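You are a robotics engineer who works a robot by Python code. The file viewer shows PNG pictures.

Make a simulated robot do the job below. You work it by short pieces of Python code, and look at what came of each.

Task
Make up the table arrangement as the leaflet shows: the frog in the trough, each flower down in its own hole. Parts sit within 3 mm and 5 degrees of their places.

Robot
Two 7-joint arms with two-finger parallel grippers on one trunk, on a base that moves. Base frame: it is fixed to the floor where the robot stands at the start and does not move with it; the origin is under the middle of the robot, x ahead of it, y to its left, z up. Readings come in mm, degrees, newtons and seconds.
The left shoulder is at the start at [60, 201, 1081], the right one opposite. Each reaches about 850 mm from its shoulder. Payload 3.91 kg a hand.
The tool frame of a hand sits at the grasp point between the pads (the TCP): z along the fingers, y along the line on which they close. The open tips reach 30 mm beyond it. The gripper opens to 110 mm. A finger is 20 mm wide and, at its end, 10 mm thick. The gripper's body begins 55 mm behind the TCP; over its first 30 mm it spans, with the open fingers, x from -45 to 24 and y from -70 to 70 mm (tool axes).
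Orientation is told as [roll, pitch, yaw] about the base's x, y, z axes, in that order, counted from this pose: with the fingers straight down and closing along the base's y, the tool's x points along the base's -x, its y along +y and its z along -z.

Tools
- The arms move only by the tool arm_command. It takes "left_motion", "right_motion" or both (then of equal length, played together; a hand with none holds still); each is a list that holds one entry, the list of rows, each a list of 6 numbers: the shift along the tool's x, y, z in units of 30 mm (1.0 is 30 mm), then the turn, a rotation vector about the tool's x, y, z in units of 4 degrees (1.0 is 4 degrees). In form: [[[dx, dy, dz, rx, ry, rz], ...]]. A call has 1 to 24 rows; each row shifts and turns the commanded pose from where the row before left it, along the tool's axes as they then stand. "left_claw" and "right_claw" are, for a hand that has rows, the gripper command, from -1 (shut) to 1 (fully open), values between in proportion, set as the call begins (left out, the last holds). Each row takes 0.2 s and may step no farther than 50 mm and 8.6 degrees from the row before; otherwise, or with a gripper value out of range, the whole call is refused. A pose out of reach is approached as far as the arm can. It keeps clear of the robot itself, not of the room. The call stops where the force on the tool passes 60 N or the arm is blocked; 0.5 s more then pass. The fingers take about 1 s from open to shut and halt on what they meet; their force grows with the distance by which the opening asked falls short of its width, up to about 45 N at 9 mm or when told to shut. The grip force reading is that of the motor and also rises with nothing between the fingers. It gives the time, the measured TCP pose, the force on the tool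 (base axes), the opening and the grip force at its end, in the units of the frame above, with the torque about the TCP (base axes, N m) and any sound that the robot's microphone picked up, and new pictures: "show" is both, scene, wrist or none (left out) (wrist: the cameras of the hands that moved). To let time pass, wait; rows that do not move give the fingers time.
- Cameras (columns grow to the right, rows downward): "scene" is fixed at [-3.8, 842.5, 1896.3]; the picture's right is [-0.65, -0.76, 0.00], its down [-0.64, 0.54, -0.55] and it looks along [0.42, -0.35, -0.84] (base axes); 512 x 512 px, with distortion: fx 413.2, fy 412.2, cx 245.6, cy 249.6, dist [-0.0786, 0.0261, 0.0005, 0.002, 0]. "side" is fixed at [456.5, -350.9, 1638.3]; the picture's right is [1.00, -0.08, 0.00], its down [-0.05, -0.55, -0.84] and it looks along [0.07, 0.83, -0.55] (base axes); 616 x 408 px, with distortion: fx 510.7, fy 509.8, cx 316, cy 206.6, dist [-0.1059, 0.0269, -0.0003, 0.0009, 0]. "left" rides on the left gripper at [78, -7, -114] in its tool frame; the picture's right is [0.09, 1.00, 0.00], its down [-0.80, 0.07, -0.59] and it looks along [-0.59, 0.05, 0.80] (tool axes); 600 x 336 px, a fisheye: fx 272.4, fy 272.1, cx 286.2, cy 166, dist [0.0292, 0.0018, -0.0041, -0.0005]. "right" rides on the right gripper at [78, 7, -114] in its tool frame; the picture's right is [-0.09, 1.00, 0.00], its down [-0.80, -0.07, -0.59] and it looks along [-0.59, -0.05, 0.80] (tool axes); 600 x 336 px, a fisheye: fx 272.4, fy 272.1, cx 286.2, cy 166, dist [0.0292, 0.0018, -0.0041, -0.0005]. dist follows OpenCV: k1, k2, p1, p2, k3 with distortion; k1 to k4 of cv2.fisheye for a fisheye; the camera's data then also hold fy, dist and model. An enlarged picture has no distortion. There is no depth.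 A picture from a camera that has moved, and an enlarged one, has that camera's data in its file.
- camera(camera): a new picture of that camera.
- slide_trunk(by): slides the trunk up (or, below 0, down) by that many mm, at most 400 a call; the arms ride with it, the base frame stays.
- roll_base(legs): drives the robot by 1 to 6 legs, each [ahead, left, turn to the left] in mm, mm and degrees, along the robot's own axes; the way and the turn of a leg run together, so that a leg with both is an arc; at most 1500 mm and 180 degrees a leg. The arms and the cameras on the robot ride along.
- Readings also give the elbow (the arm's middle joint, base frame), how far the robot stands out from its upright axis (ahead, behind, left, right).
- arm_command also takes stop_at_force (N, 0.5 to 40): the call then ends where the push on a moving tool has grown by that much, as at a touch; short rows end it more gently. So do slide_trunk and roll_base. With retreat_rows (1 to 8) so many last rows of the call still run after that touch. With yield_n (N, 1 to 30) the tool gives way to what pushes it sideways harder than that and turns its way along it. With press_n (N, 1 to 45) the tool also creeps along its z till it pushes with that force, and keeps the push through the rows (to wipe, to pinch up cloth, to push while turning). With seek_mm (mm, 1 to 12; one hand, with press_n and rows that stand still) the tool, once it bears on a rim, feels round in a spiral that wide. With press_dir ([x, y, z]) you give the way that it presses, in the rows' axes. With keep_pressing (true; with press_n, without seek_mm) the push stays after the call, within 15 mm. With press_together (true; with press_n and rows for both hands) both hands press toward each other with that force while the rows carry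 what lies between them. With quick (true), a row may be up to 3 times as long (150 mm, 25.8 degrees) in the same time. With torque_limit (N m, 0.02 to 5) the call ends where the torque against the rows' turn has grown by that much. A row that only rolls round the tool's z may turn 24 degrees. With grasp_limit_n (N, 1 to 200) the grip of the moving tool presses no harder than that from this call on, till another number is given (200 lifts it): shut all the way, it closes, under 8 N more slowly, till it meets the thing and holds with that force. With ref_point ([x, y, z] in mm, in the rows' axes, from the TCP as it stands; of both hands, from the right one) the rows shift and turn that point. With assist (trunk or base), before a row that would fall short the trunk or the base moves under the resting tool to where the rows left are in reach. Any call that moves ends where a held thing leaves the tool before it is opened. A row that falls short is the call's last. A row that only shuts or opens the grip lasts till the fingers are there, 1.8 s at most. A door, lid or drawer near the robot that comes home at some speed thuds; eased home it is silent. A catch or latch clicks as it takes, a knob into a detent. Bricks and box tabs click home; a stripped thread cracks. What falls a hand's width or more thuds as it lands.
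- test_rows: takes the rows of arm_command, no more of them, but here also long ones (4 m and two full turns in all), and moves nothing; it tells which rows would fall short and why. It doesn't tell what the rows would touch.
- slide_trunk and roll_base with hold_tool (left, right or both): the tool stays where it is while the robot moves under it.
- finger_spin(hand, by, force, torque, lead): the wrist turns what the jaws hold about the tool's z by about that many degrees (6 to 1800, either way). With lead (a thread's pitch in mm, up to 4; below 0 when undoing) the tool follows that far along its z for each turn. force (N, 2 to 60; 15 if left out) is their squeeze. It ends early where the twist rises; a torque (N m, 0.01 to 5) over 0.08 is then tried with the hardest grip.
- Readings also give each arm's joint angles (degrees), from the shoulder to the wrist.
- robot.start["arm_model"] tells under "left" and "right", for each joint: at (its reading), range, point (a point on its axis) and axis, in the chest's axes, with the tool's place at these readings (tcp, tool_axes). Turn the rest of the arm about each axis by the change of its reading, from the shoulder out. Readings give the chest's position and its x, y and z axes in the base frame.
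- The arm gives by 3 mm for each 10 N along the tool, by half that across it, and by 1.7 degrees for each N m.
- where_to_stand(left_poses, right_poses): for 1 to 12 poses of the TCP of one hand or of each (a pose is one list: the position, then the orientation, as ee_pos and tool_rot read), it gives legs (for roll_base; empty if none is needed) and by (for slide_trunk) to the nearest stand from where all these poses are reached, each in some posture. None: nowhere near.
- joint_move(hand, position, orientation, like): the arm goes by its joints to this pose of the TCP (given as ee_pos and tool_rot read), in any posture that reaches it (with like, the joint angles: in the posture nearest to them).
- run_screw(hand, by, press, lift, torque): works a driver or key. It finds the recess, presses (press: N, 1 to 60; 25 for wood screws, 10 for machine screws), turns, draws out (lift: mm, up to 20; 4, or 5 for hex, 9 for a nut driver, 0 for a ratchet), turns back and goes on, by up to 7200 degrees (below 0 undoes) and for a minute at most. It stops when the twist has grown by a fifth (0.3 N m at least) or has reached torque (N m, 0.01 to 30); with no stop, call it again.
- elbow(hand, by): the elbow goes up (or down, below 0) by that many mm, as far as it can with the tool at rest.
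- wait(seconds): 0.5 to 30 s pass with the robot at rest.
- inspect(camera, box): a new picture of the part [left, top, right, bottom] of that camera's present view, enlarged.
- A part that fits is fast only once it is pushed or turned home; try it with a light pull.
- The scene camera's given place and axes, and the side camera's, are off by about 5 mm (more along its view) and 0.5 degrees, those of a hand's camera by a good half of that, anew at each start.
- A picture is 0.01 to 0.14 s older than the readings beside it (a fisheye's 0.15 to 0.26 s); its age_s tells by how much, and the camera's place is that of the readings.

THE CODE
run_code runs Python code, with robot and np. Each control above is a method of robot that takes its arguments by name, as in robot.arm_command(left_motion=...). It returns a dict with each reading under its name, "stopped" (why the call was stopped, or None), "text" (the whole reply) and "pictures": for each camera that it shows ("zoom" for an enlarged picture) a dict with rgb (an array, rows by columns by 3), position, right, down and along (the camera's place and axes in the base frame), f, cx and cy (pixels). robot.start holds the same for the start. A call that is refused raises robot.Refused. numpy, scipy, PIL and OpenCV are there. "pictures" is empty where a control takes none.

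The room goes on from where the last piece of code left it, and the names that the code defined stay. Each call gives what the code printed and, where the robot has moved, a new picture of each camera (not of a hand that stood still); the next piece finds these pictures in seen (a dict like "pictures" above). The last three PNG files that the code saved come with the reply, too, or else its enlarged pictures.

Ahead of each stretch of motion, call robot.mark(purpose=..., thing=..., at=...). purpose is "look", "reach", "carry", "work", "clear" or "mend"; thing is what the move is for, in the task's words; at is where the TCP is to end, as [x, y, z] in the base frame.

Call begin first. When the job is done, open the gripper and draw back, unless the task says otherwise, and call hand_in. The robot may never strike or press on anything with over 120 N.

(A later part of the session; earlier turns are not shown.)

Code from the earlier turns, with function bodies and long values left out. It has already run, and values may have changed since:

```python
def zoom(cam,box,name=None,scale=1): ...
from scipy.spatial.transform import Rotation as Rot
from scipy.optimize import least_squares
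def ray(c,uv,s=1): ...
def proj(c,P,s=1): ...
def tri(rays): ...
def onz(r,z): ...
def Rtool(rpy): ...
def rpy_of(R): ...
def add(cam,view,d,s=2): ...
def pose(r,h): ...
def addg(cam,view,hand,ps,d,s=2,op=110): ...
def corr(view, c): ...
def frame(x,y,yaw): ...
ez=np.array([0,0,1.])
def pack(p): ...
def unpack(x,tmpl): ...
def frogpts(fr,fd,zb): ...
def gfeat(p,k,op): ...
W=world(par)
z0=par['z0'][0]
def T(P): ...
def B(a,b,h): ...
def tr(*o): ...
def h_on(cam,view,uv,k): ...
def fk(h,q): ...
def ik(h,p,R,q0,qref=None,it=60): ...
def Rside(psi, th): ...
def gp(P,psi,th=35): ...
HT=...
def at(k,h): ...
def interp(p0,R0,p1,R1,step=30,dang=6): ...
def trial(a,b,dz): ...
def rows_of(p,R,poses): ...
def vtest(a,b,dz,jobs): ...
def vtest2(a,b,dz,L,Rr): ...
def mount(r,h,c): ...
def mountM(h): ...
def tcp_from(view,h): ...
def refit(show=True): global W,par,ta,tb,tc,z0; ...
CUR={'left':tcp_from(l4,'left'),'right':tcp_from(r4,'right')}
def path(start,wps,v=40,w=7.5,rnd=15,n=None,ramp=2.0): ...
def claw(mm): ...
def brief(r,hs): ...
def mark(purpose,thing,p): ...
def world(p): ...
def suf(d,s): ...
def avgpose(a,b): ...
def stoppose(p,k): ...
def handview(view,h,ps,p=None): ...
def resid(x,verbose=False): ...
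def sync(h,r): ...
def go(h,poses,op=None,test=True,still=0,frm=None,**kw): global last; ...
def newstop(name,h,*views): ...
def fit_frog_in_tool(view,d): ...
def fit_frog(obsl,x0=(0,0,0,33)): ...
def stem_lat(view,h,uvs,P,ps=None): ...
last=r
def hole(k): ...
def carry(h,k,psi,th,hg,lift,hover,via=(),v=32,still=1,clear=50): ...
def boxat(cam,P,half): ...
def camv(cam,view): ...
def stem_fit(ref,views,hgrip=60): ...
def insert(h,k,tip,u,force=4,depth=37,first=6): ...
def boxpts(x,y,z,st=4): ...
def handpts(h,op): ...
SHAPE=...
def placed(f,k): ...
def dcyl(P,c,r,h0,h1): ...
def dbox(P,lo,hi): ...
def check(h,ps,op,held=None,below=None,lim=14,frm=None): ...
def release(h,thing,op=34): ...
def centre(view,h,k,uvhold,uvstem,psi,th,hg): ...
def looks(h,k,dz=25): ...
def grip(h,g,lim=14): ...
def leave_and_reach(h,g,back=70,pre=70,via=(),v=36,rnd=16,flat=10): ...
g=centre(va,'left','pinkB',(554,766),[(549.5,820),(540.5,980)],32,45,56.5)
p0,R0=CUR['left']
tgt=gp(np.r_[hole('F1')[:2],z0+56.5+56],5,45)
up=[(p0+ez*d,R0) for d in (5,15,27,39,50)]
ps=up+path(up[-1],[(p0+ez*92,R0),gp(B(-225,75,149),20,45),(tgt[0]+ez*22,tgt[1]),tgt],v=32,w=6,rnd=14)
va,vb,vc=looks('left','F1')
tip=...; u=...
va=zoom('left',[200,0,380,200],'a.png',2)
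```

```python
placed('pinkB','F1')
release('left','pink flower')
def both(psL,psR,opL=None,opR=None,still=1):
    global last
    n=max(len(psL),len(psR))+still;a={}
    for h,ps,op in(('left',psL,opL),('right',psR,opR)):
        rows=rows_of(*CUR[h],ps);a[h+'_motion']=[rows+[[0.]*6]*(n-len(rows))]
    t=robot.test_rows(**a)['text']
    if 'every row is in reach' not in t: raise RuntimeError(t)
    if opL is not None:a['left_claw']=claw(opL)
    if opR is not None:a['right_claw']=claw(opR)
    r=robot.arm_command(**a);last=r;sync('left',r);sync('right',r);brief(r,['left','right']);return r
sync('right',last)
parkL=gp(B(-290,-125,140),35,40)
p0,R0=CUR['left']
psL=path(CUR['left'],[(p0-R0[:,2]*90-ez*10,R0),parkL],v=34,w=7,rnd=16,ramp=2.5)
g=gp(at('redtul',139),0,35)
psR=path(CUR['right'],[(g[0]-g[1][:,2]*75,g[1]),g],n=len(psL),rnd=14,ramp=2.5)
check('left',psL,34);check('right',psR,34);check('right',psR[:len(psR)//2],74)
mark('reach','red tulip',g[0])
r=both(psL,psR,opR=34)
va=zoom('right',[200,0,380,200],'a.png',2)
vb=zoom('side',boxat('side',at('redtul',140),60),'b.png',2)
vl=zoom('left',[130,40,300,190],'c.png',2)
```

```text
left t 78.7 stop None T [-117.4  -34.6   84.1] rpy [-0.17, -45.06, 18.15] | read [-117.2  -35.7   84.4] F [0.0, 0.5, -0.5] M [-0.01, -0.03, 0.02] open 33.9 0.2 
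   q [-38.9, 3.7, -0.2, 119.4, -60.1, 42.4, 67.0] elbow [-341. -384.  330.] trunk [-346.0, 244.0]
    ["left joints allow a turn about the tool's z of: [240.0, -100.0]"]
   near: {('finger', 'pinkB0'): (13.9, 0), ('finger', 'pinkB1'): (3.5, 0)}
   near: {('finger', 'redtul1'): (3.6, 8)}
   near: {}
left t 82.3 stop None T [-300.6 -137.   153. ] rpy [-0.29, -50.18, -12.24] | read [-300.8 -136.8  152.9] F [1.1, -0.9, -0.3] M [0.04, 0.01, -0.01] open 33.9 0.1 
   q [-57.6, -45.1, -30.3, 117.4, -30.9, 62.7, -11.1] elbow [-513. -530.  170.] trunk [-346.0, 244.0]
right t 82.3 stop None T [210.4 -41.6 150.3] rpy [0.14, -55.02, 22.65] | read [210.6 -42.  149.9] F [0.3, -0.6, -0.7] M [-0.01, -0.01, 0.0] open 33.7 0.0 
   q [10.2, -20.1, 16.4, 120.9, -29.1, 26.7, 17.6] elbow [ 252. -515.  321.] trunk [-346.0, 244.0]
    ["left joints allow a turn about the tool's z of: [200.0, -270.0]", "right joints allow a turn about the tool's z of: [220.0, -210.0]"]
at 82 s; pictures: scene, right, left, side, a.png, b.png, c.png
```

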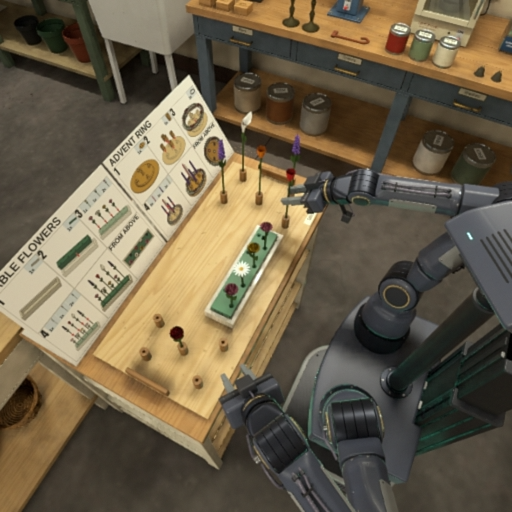

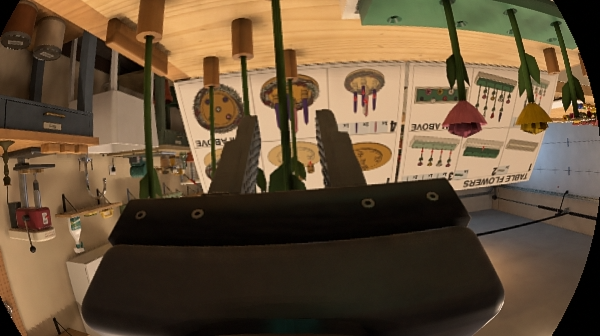

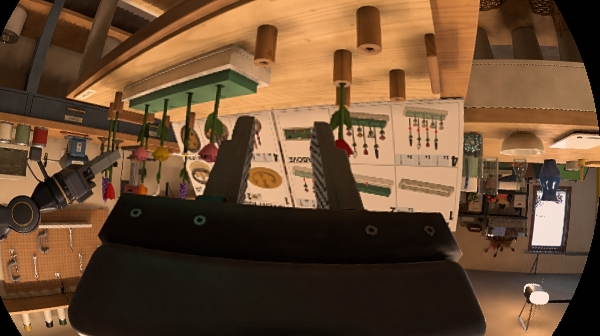

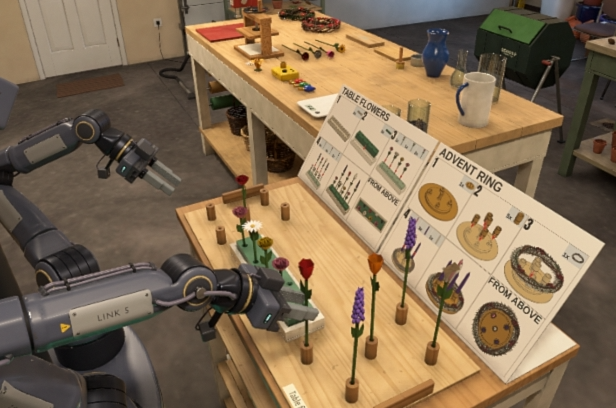

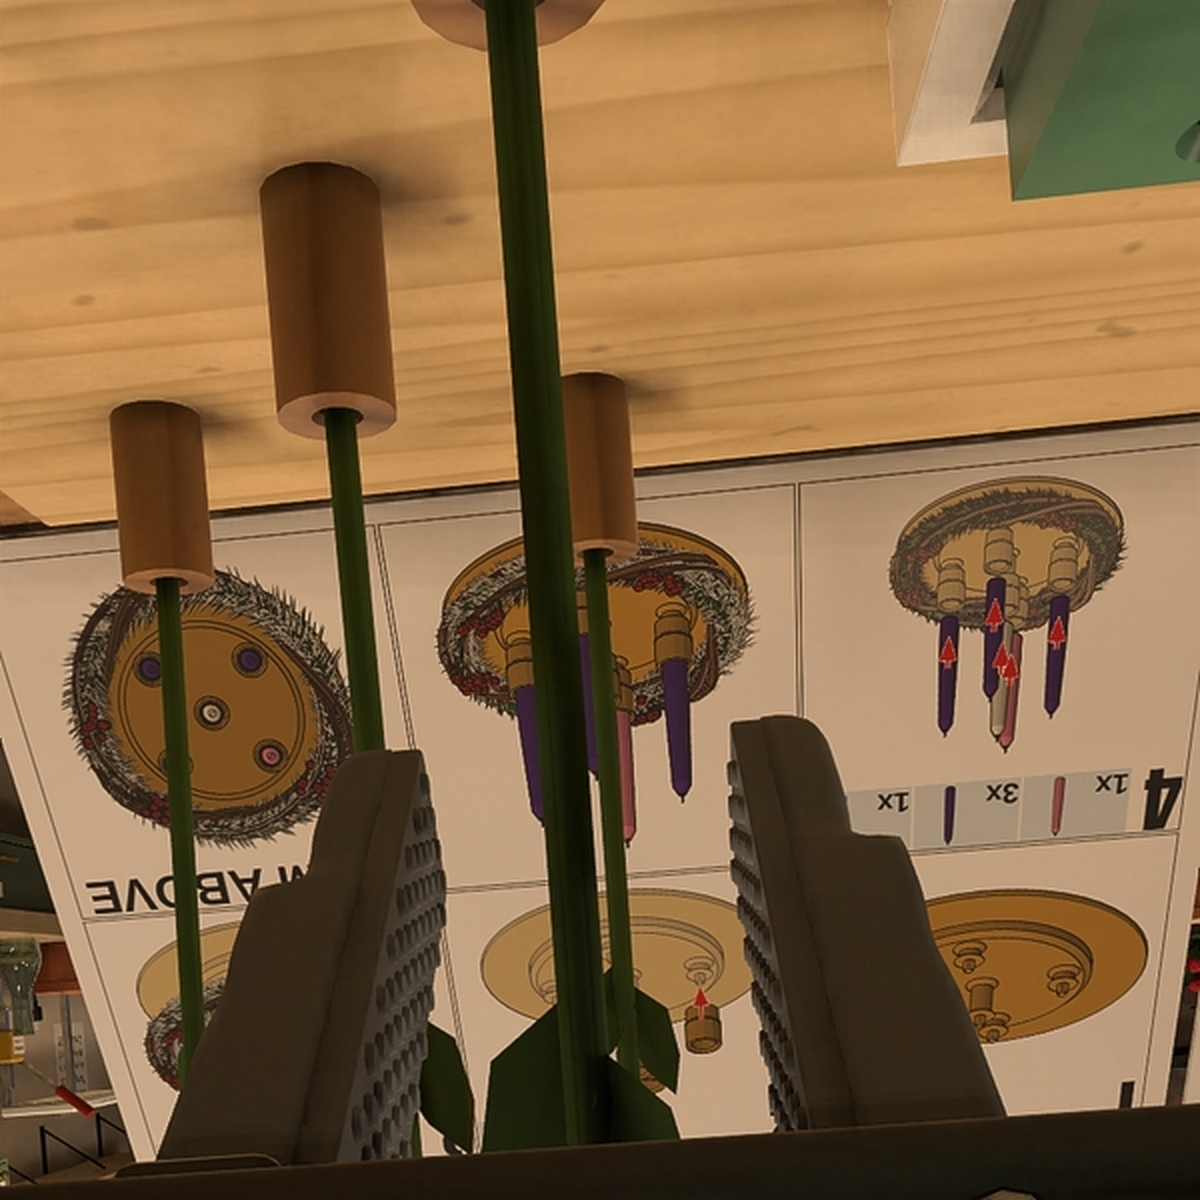

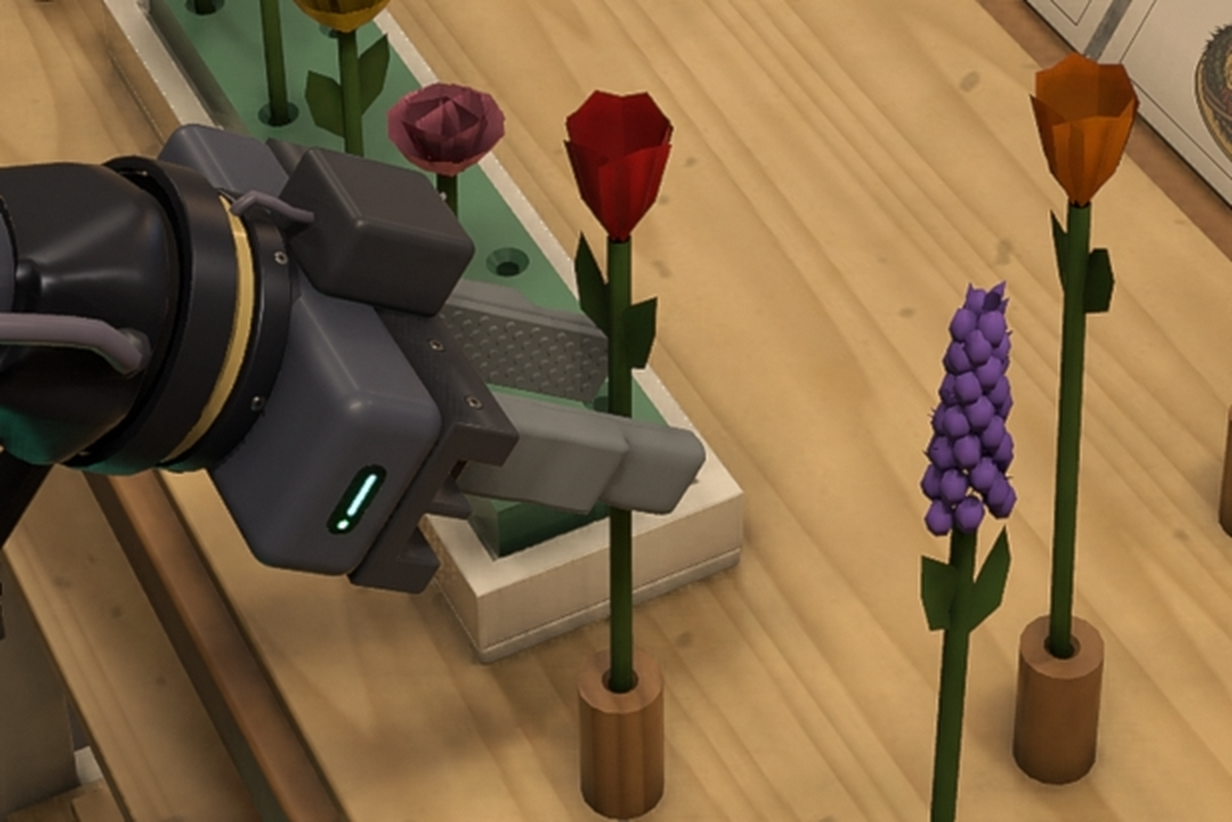

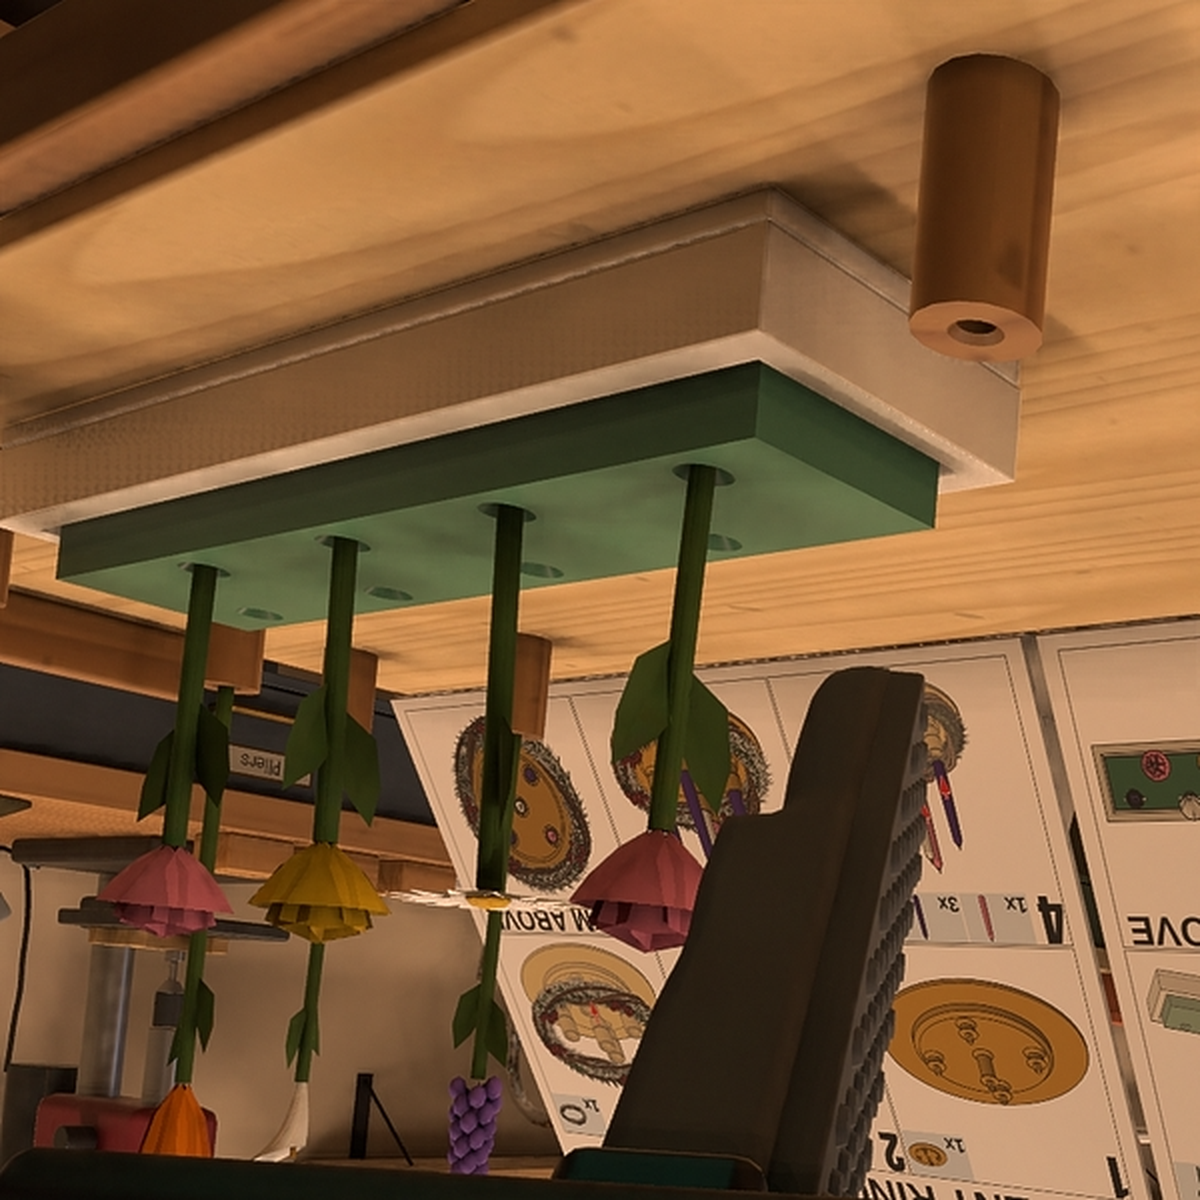

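```python
X=stem_lat(va,'right',[(511,20),(544,500),(578,950)],W['redtul']);print(T(X),(X-CUR['right'][0])@CUR['right'][1][:,1])
hv=camv('left',vl)
for k in HT: print(k,proj(hv,hole(k),2)[0].round())
for k,uv in (('F1',(650,950)),('F2',(488,908)),('F3',(318,940)),('F4',(165,936))):
    o,d=ray(hv,uv,2);p=hole(k);t=((p-o)[:2]@d[:2])/(d[:2]@d[:2]);print(k,'top',T(o+d*t))
print(T(W['redtul']))
SHAPE['rose']=[(3,0,70),(14,74,102),(12,108,118),(19,118,130),(13,130,135)]
SHAPE['daisy']=[(3,0,84),(14,86,112),(26,118,126)]
for k in('B1','B2','B3','B4'):
    for psi in(0,-12):
        g_=gp(np.r_[hole(k)[:2],z0+150],psi,35);print(k,psi,end='');check('right',[g_],26,frm=g_,lim=20)
```

```text
[[211.1 -25.   47.2]
 [211.6 -25.   99.6]
 [211.6 -25.  149.5]] [-0.9 -1.2 -1.3]
F1 [707. 469.]
F2 [508. 507.]
F3 [343. 539.]
F4 [204. 565.]
B1 [717. 538.]
B2 [540. 566.]
B3 [389. 590.]
B4 [260. 610.]
F1 top [-113.9  -20.   146.4]
F2 top [-52.3 -14.7 137.5]
F3 top [ 14.  -14.9 146.4]
F4 top [ 81.7 -17.8 147. ]
[209.7 -25.   40.5]
B1 0   near: {('finger', 'pinkB3'): (8.2, 0), ('finger', 'pinkB4'): (6.7, 0), ('finger', 'daisy2'): (7.1, 0)}
B1 -12   near: {('finger', 'pinkB2'): (19.9, 0), ('finger', 'pinkB3'): (6.4, 0), ('finger', 'pinkB4'): (4.6, 0), ('finger', 'daisy2'): (9.7, 0)}
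B2 0   near: {('finger', 'yellow3'): (8.2, 0), ('finger', 'yellow4'): (6.7, 0), ('finger', 'daisy2'): (7.1, 0)}
B2 -12   near: {('finger', 'yellow3'): (10.5, 0), ('finger', 'yellow4'): (9.8, 0), ('finger', 'daisy2'): (4.8, 0)}
B3 0   near: {('finger', 'pinkA3'): (8.2, 0), ('finger', 'pinkA4'): (6.7, 0), ('finger', 'yellow3'): (8.2, 0), ('finger', 'yellow4'): (6.7, 0)}
B3 -12   near: {('finger', 'pinkA3'): (10.5, 0), ('finger', 'pinkA4'): (9.8, 0), ('finger', 'yellow2'): (19.9, 0), ('finger', 'yellow3'): (6.4, 0), ('finger', 'yellow4'): (4.6, 0)}
B4 0   near: {('finger', 'pinkA3'): (8.2, 0), ('finger', 'pinkA4'): (6.7, 0)}
B4 -12   near: {('finger', 'pinkA2'): (19.9, 0), ('finger', 'pinkA3'): (6.4, 0), ('finger', 'pinkA4'): (4.6, 0), ('body', 'redtul1'): (15.6, 0), ('body', 'redtul2'): (12.3, 0)}
at 82 s; pictures: none, as the robot has not moved
```

```python
def centre_tall(view,h,k,uvstem,psi,th,hg,depth=0):
    p0,R0=CUR[h];X=stem_lat(view,h,uvstem,W[k]);y=(X-p0)@R0[:,1];hh=T(X)[:,2]
    c=np.polyfit(hh,y,1);y0=np.polyval(c,45)*0.7+np.polyval(c,hg)*0.3
    g=gp(np.r_[W[k][:2],z0+hg],psi,th);f=np.cross(ez,R0[:,1]);f*=np.sign(f@R0[:,2])
    p=g[0]+R0[:,1]*(y0-(g[0]-p0)@R0[:,1])+f*depth
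    print('   lateral',y.round(2).tolist(),'at',hh.round().tolist(),'correction',(T(p)-T(p0)).round(2).tolist())
    return p,g[1]
g=centre_tall(va,'right','redtul',[(511,20),(544,500),(578,950)],0,35,142,depth=1)
r=go('right',[g],op=0,still=8,grasp_limit_n=14)
assert 3<r['right_opening']<8 and r['right_grasp_force']>8
mark('carry','red tulip',gp(np.r_[hole('B2')[:2],z0+153],0,35)[0])
p0,R0=CUR['right'];tgt=gp(np.r_[hole('B2')[:2],z0+142+55],0,35)
up=[(p0+ez*d,R0) for d in (5,15,27,39,50)]
ps=up+path(up[-1],[(p0+ez*66,R0),gp(B(140,42,208),0,35),gp(B(15,42,208),0,35),(tgt[0]+ez*8,tgt[1]),tgt],v=30,w=6,rnd=12)
print(len(ps),[T(p).round().tolist() for p,R in ps])
check('right',ps,5,held='redtul',below=142,lim=25)
print(robot.test_rows(right_motion=[rows_of(*CUR['right'],ps)])['text'])
```

```text
lateral [-0.86, -1.24, -1.25] at [47.0, 100.0, 150.0] correction [1.03, -0.43, 4.28]
right t 84.4 stop None T [211.  -42.7 153.7] rpy [-0.24, -54.75, 22.82] | read [211.2 -43.6 153.6] F [-0.9, -0.5, 0.4] M [0.01, 0.04, 0.0] open 5.4 8.9 
   q [9.8, -20.2, 16.3, 120.1, -28.8, 27.8, 17.1] elbow [ 252. -515.  321.] trunk [-346.0, 244.0]
    ["right joints allow a turn about the tool's z of: [220.0, -210.0]"]
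   off aim (a,b,h) [-0.39, -0.71, -0.9] deg [-0.22, 0.18, -0.2]
16 [[211.0, -43.0, 159.0], [211.0, -43.0, 169.0], [211.0, -43.0, 181.0], [211.0, -43.0, 193.0], [211.0, -43.0, 204.0], [207.0, -39.0, 216.0], [188.0, -21.0, 220.0], [168.0, -2.0, 220.0], [148.0, 16.0, 221.0], [122.0, 24.0, 221.0], [95.0, 24.0, 221.0], [68.0, 24.0, 221.0], [41.0, 24.0, 221.0], [14.0, 20.0, 220.0], [-8.0, 6.0, 217.0], [-17.0, -1.0, 210.0]]
   near: {('held', 'frog'): (12.0, 15), ('held', 'daisy2'): (19.2, 15)}
every row is in reach
at 84 s; pictures: scene, right, side
```

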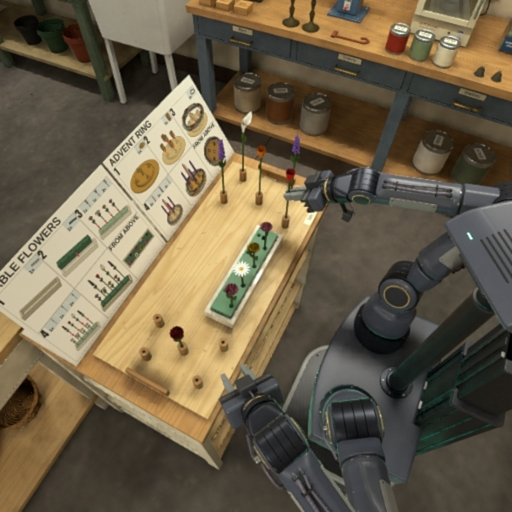

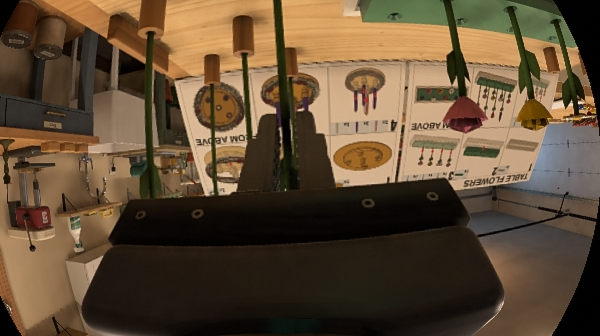

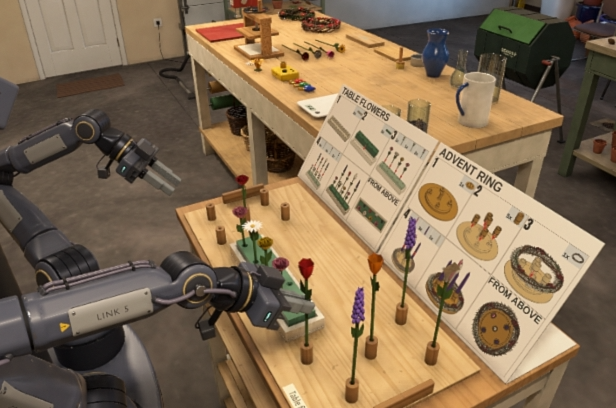

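```python
r=go('right',ps,still=2)
def boxh(h,P,half):
    v=robot.camera(camera=h)['pictures'][h];u,w=proj(camv(h,v),P)[0];return [int(round(x)) for x in (u-half,max(0,w-half),u+half,w+half)]
def looks2(k):
    a=zoom('left',boxh('left',hole(k)+ez*70,52),'a.png',2)
    b=zoom('side',boxat('side',hole(k)+ez*70,42),'b.png',2)
    c=zoom('scene',boxat('scene',hole(k)+ez*80,42),'c.png',2)
    for nm,v in(('left',a),('side',b),('scene',c)): print(nm,proj(camv(nm,v),hole(k),2)[0].round(1))
    return a,b,c
va,vb,vc=looks2('B2')
```

```text
right t 88.1 stop None T [-19.5  -0.7 211.1] rpy [0.21, -55.23, 22.88] | read [-19.8  -0.4 212.3] F [0.6, -0.8, 0.0] M [0.04, 0.01, -0.01] open 5.0 16.0 
   q [-9.9, 15.0, 48.6, 97.7, -73.1, 67.7, 73.2] elbow [ 261. -312.  325.] trunk [-346.0, 244.0]
    ["right joints allow a turn about the tool's z of: [100.0, -240.0]"]
   off aim (a,b,h) [-2.33, 0.08, 1.44] deg [0.2, -0.16, 0.22]
left [701.  191.3]
side [632.6 667.1]
scene [527.1 703.6]
at 88 s; pictures: scene, right, side, a.png, b.png, c.png
```

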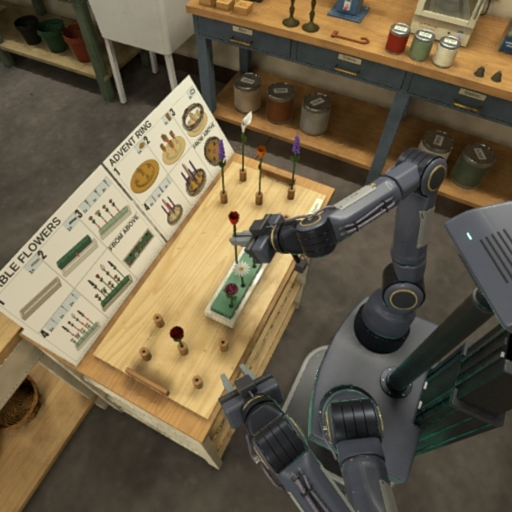

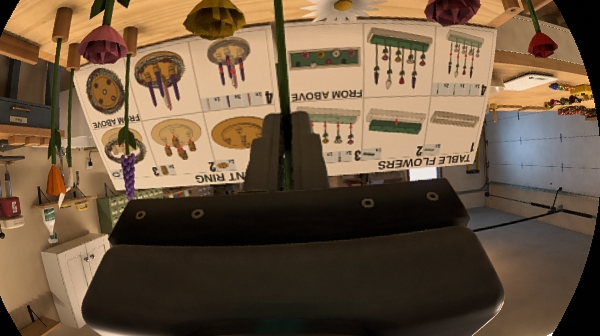

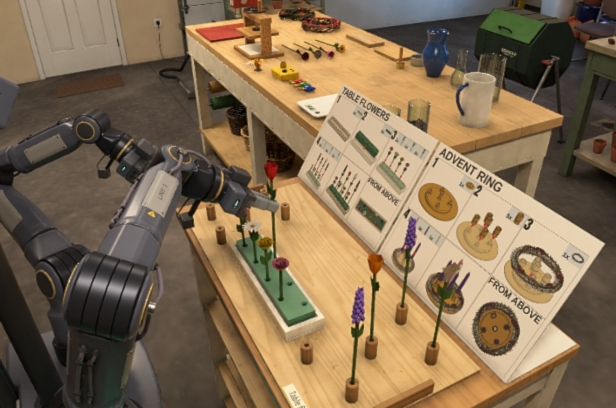

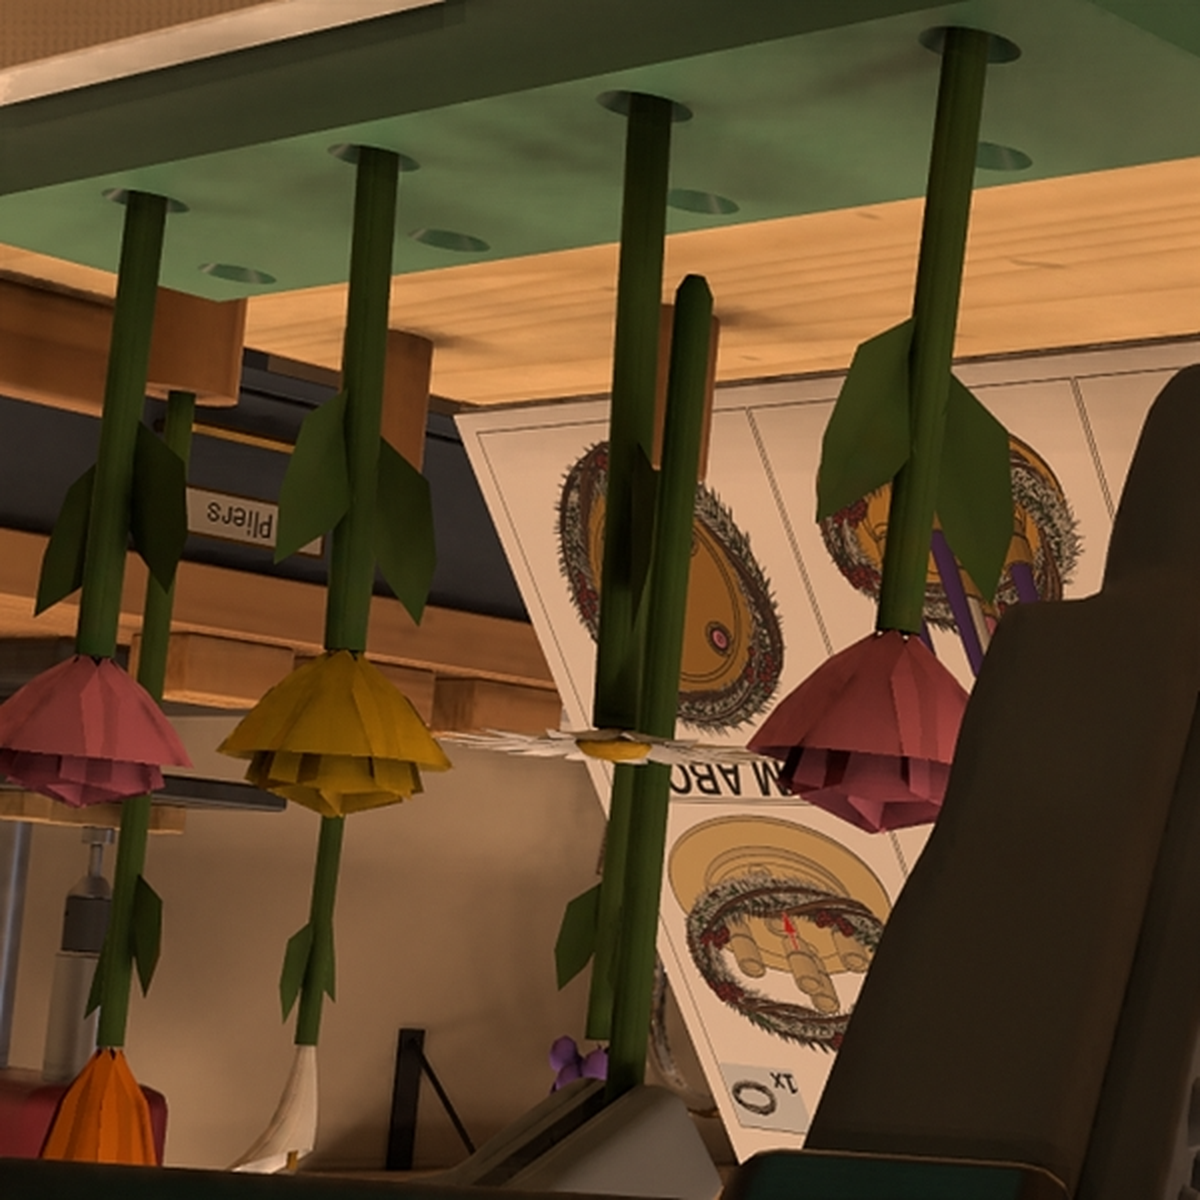

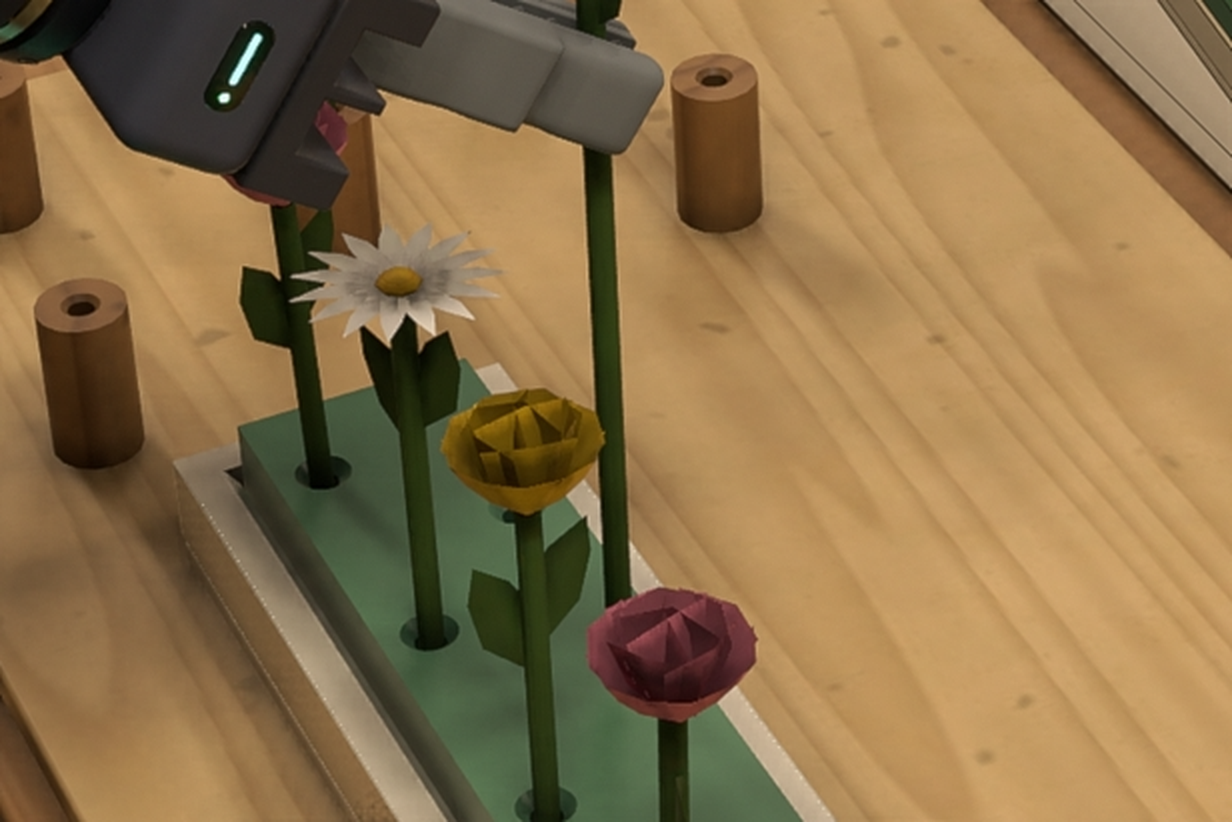

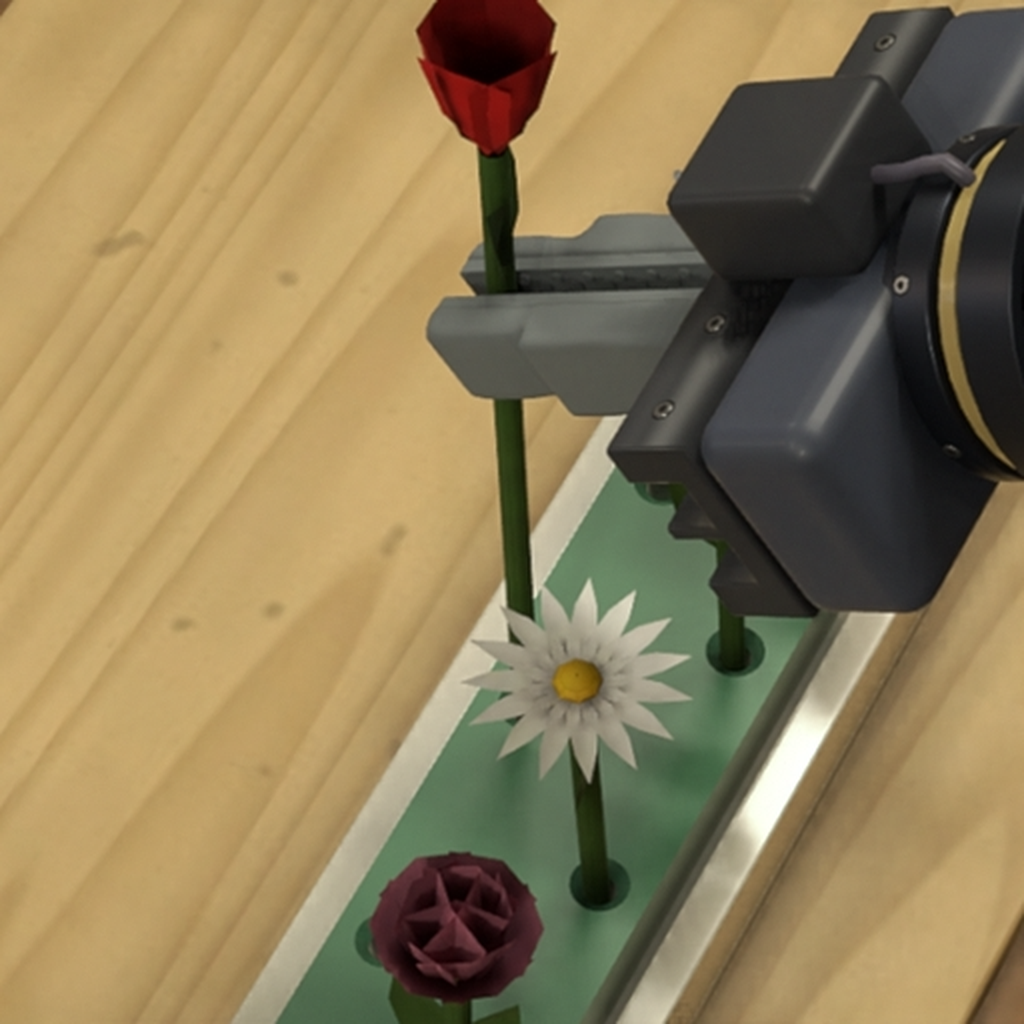

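```python
def fit_hand(h,items):
    P,R=CUR[h]
    def ps(x): return P+x[:3],Rot.from_rotvec(np.radians(x[3:])).as_matrix()@R
    def f(x): return np.r_[np.concatenate([proj(handview(v,h,ps(x)),W[k],2)[0]-uv for v,d in items for k,uv in d.items()]),x[:3]/1.5,x[3:]/0.3]
    s=least_squares(f,np.zeros(6),loss='soft_l1');print(s.x.round(2).tolist(),s.fun.round(1).tolist());return ps(s.x)
LEFTCAL=fit_hand('left',[(va,suf({'hF1':(971,45),'hF2':(645,106),'hF3':(374,157),'hF4':(146,201),'hB3':(449,240),'hB4':(237,274)},'_3')),
 (vl,{'fFL_3':(756,437),'fBL_3':(935,527),'fFR_3':(56,579),'tFL':(759,329),'tBL':(1015,481),'pinkA':(976,331)})])
CUR['left']=LEFTCAL
print(proj(camv('left',va),hole('B2'),2))
for nm,v,d in(('side',vb,{'F2':(429,632),'F3':(546,804),'F1':(322,472)}),('scene',vc,{'F2':(600,884),'F3':(735,651)})):
    print(nm,[(proj(camv(nm,v),hole(k),2)[0]-uv).round(1).tolist() for k,uv in d.items()])
tip,u=stem_fit(hole('B2'),[('left',va,None,[(694,310),(660,700),(627,1060)],(695,275)),('side',vb,None,[(598,170),(617.5,590)],None),('scene',vc,None,[(499.5,270),(509,420),(518.5,590)],None)])
```

```text
[-0.61, 0.66, -0.64, 0.13, 0.05, -0.0] [-0.1, -2.5, -0.1, -1.0, -0.0, -0.0, -0.7, -0.2, 1.1, 0.1, 0.7, -0.1, -0.6, 1.2, -0.6, 2.0, -1.4, 2.3, 2.1, 2.2, 0.5, -0.2, -0.3, -0.3, -0.4, 0.4, -0.4, 0.4, 0.2, -0.0]
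[[697.4 200.7]]
side [[-0.2, -1.5], [-1.2, 0.5], [0.6, -0.7]]
scene [[-0.8, 0.2], [-0.3, 0.2]]
tip off (a,b,h) [-3.17, -1.27, 12.85] lean (a,b) deg [0.49, 0.59] res [0.05, 0.05, -0.18, -0.02, 0.01, -0.1, 0.02, -0.01, 0.15, -0.03, 0.01]
at 88 s; pictures: none, as the robot has not moved
```

```python
r=insert('right','B2',tip,u,first=4,force=6,depth=36)
va,vb,vc=looks2('B2')
```

```text
right t 91.1 stop stopped in row 12 (right hand): the force on the tool changed by as much as was asked; the commanded pose now lies on the row's line, as far along as the tool got T [-15.5  -1.9 165.8] rpy [-0.27, -55.96, 23.45] | read [-15.3  -1.7 166.1] F [-1.0, 1.0, 1.8] M [0.07, -0.01, 0.01] open 5.0 15.7 
   q [-9.1, 15.1, 46.4, 105.7, -77.8, 62.7, 80.8] elbow [ 260. -310.  323.] trunk [-348.0, 242.0]
    ["right joints allow a turn about the tool's z of: [90.0, -250.0]", "stopped in row 12 (right hand): the force on the tool changed by as much as was asked; the commanded pose now lies on the row's line, as far along as the tool got"]
   off aim (a,b,h) [2.15, -0.88, 3.8] deg [0.26, -0.05, 0.18]
   tip now rel. hole [1.5, -0.5, -32.2]
left [697. 189.]
side [632.6 667.1]
scene [527.1 703.6]
at 91 s; pictures: scene, right, side, a.png, b.png, c.png
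```

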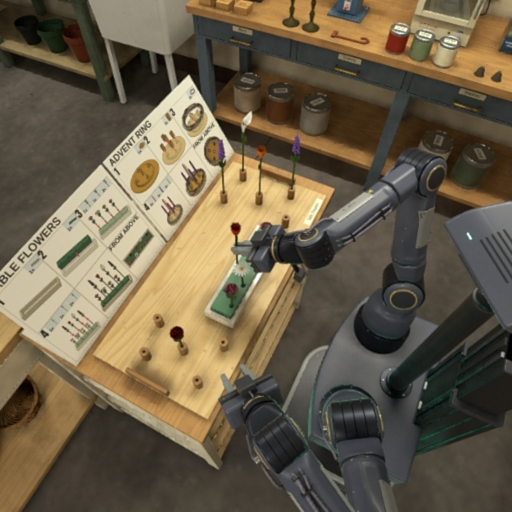

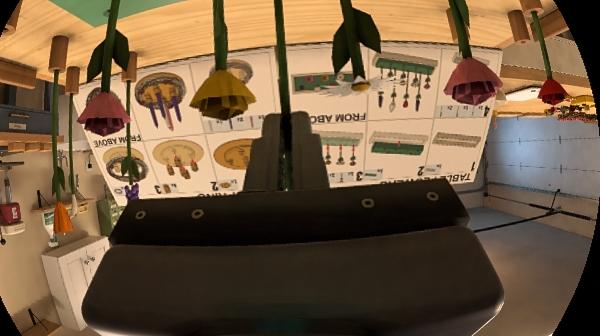

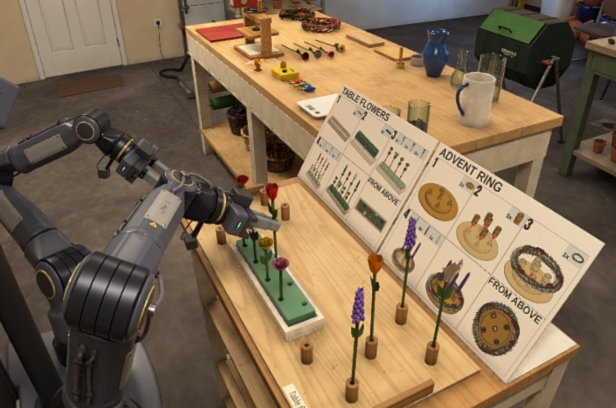

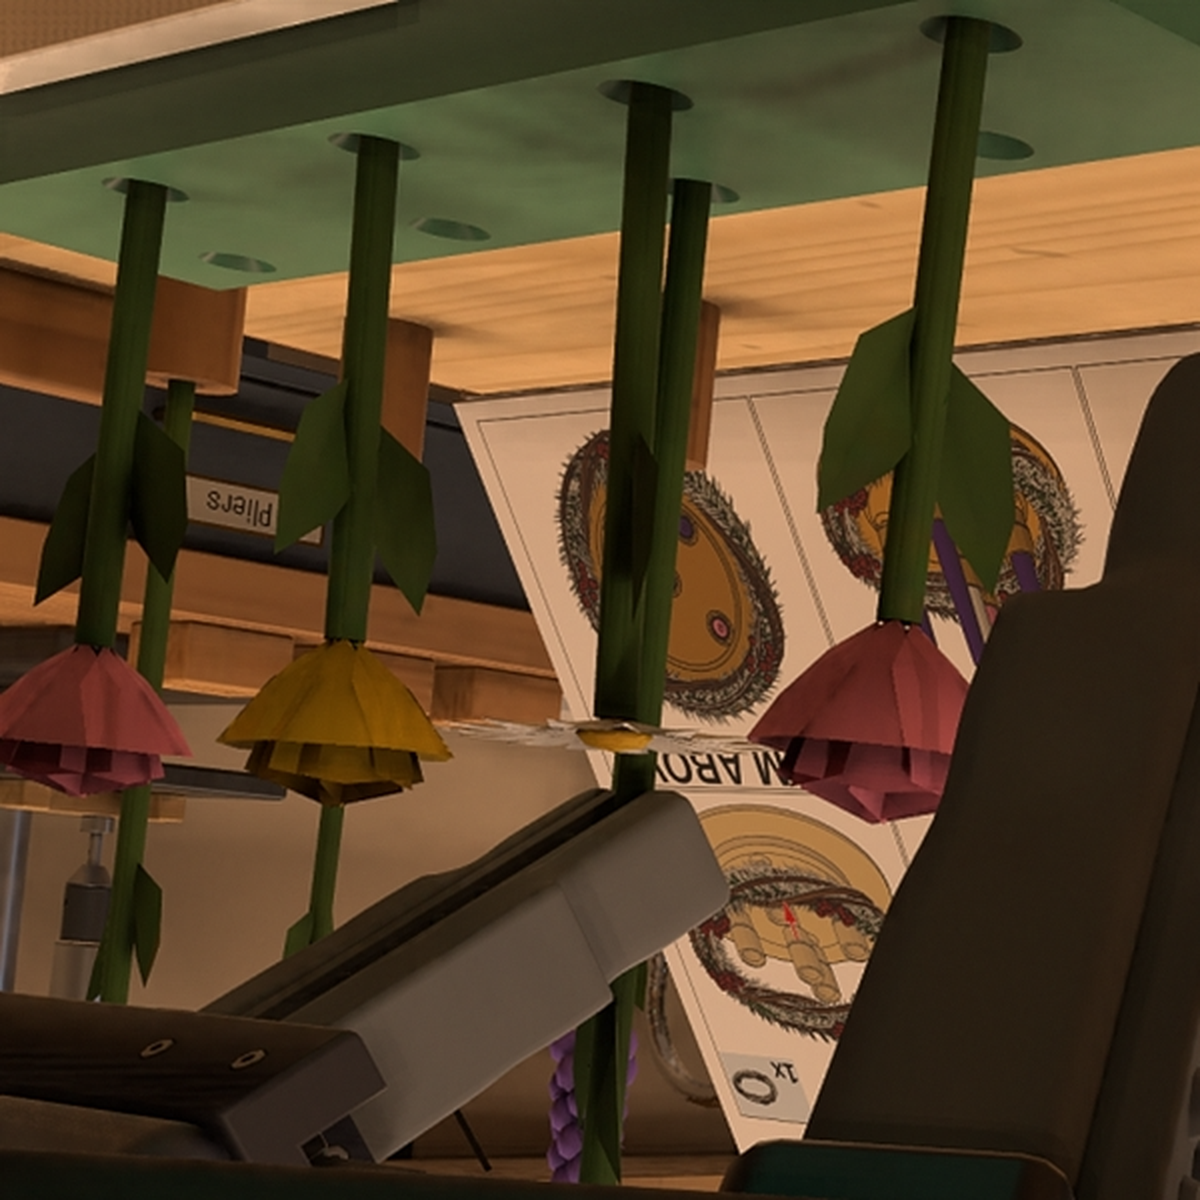

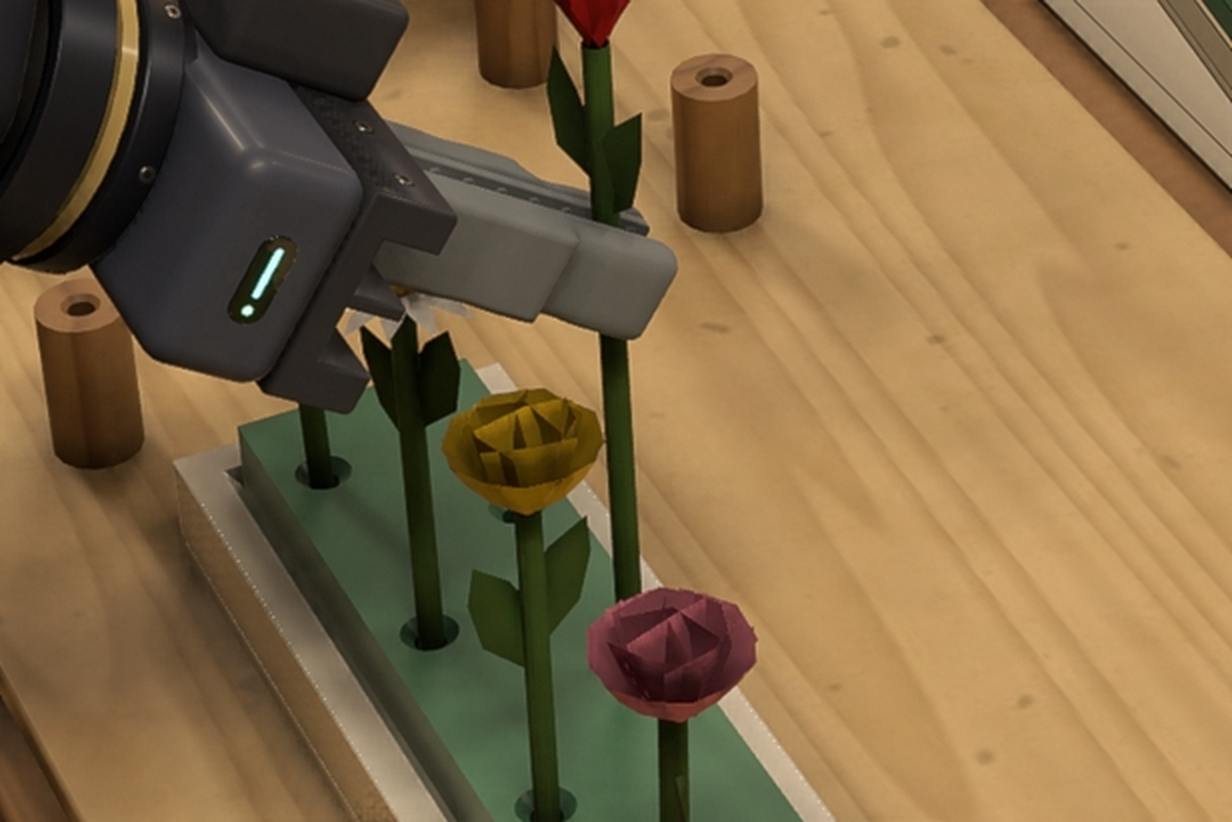

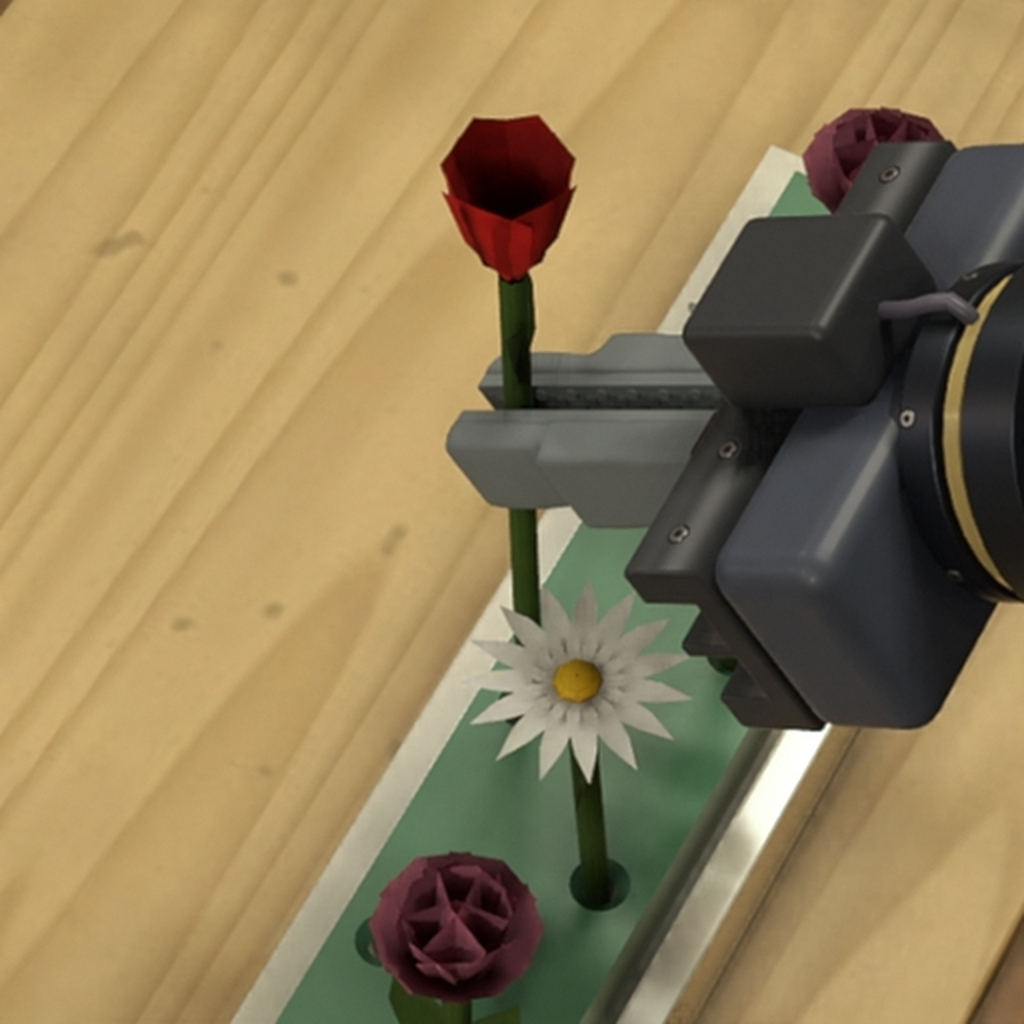

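```python
placed('redtul','B2')
print(T(W['lavB']),T(W['orange']))
g=gp(at('lavB',142),25,35)
ps=leave_and_reach('right',g,back=75,pre=130,via=[gp(B(95,-35,215),14,35)],rnd=18,flat=0)
print(len(ps),[T(p).round().tolist() for p,R in ps]);check('right',ps,22,lim=22);check('right',ps[2:],34,lim=22,frm=ps[1])
print(robot.test_rows(right_motion=[rows_of(*CUR['right'],ps)])['text'])
```

```text
[209.4 184.2  40.5] [254.4  84.5  40.5]
14 [[-15.0, -14.0, 174.0], [-15.0, -37.0, 189.0], [-2.0, -60.0, 209.0], [32.0, -59.0, 217.0], [67.0, -55.0, 223.0], [96.0, -38.0, 227.0], [114.0, -8.0, 228.0], [131.0, 23.0, 229.0], [147.0, 54.0, 228.0], [163.0, 84.0, 218.0], [175.0, 110.0, 199.0], [187.0, 137.0, 179.0], [197.0, 157.0, 163.0], [202.0, 168.0, 155.0]]
   near: {('finger', 'yellow3'): (10.5, 0), ('finger', 'yellow4'): (10.1, 0), ('finger', 'daisy2'): (10.1, 0), ('finger', 'redtul0'): (6.4, 0), ('finger', 'redtul1'): (-3.0, 0), ('finger', 'lavB1'): (-2.2, 12), ('body', 'orange2'): (10.9, 13), ('finger', 'lavB2'): (16.9, 12), ('finger', 'lavB0'): (8.0, 13), ('body', 'orange1'): (13.9, 13)}
   near: {('finger', 'redtul1'): (16.8, 0), ('body', 'orange2'): (10.9, 11), ('finger', 'lavB1'): (3.0, 11), ('finger', 'lavB2'): (19.1, 10), ('finger', 'lavB0'): (14.0, 10), ('body', 'orange1'): (13.9, 11)}
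every row is in reach
at 91 s; pictures: scene, side
```

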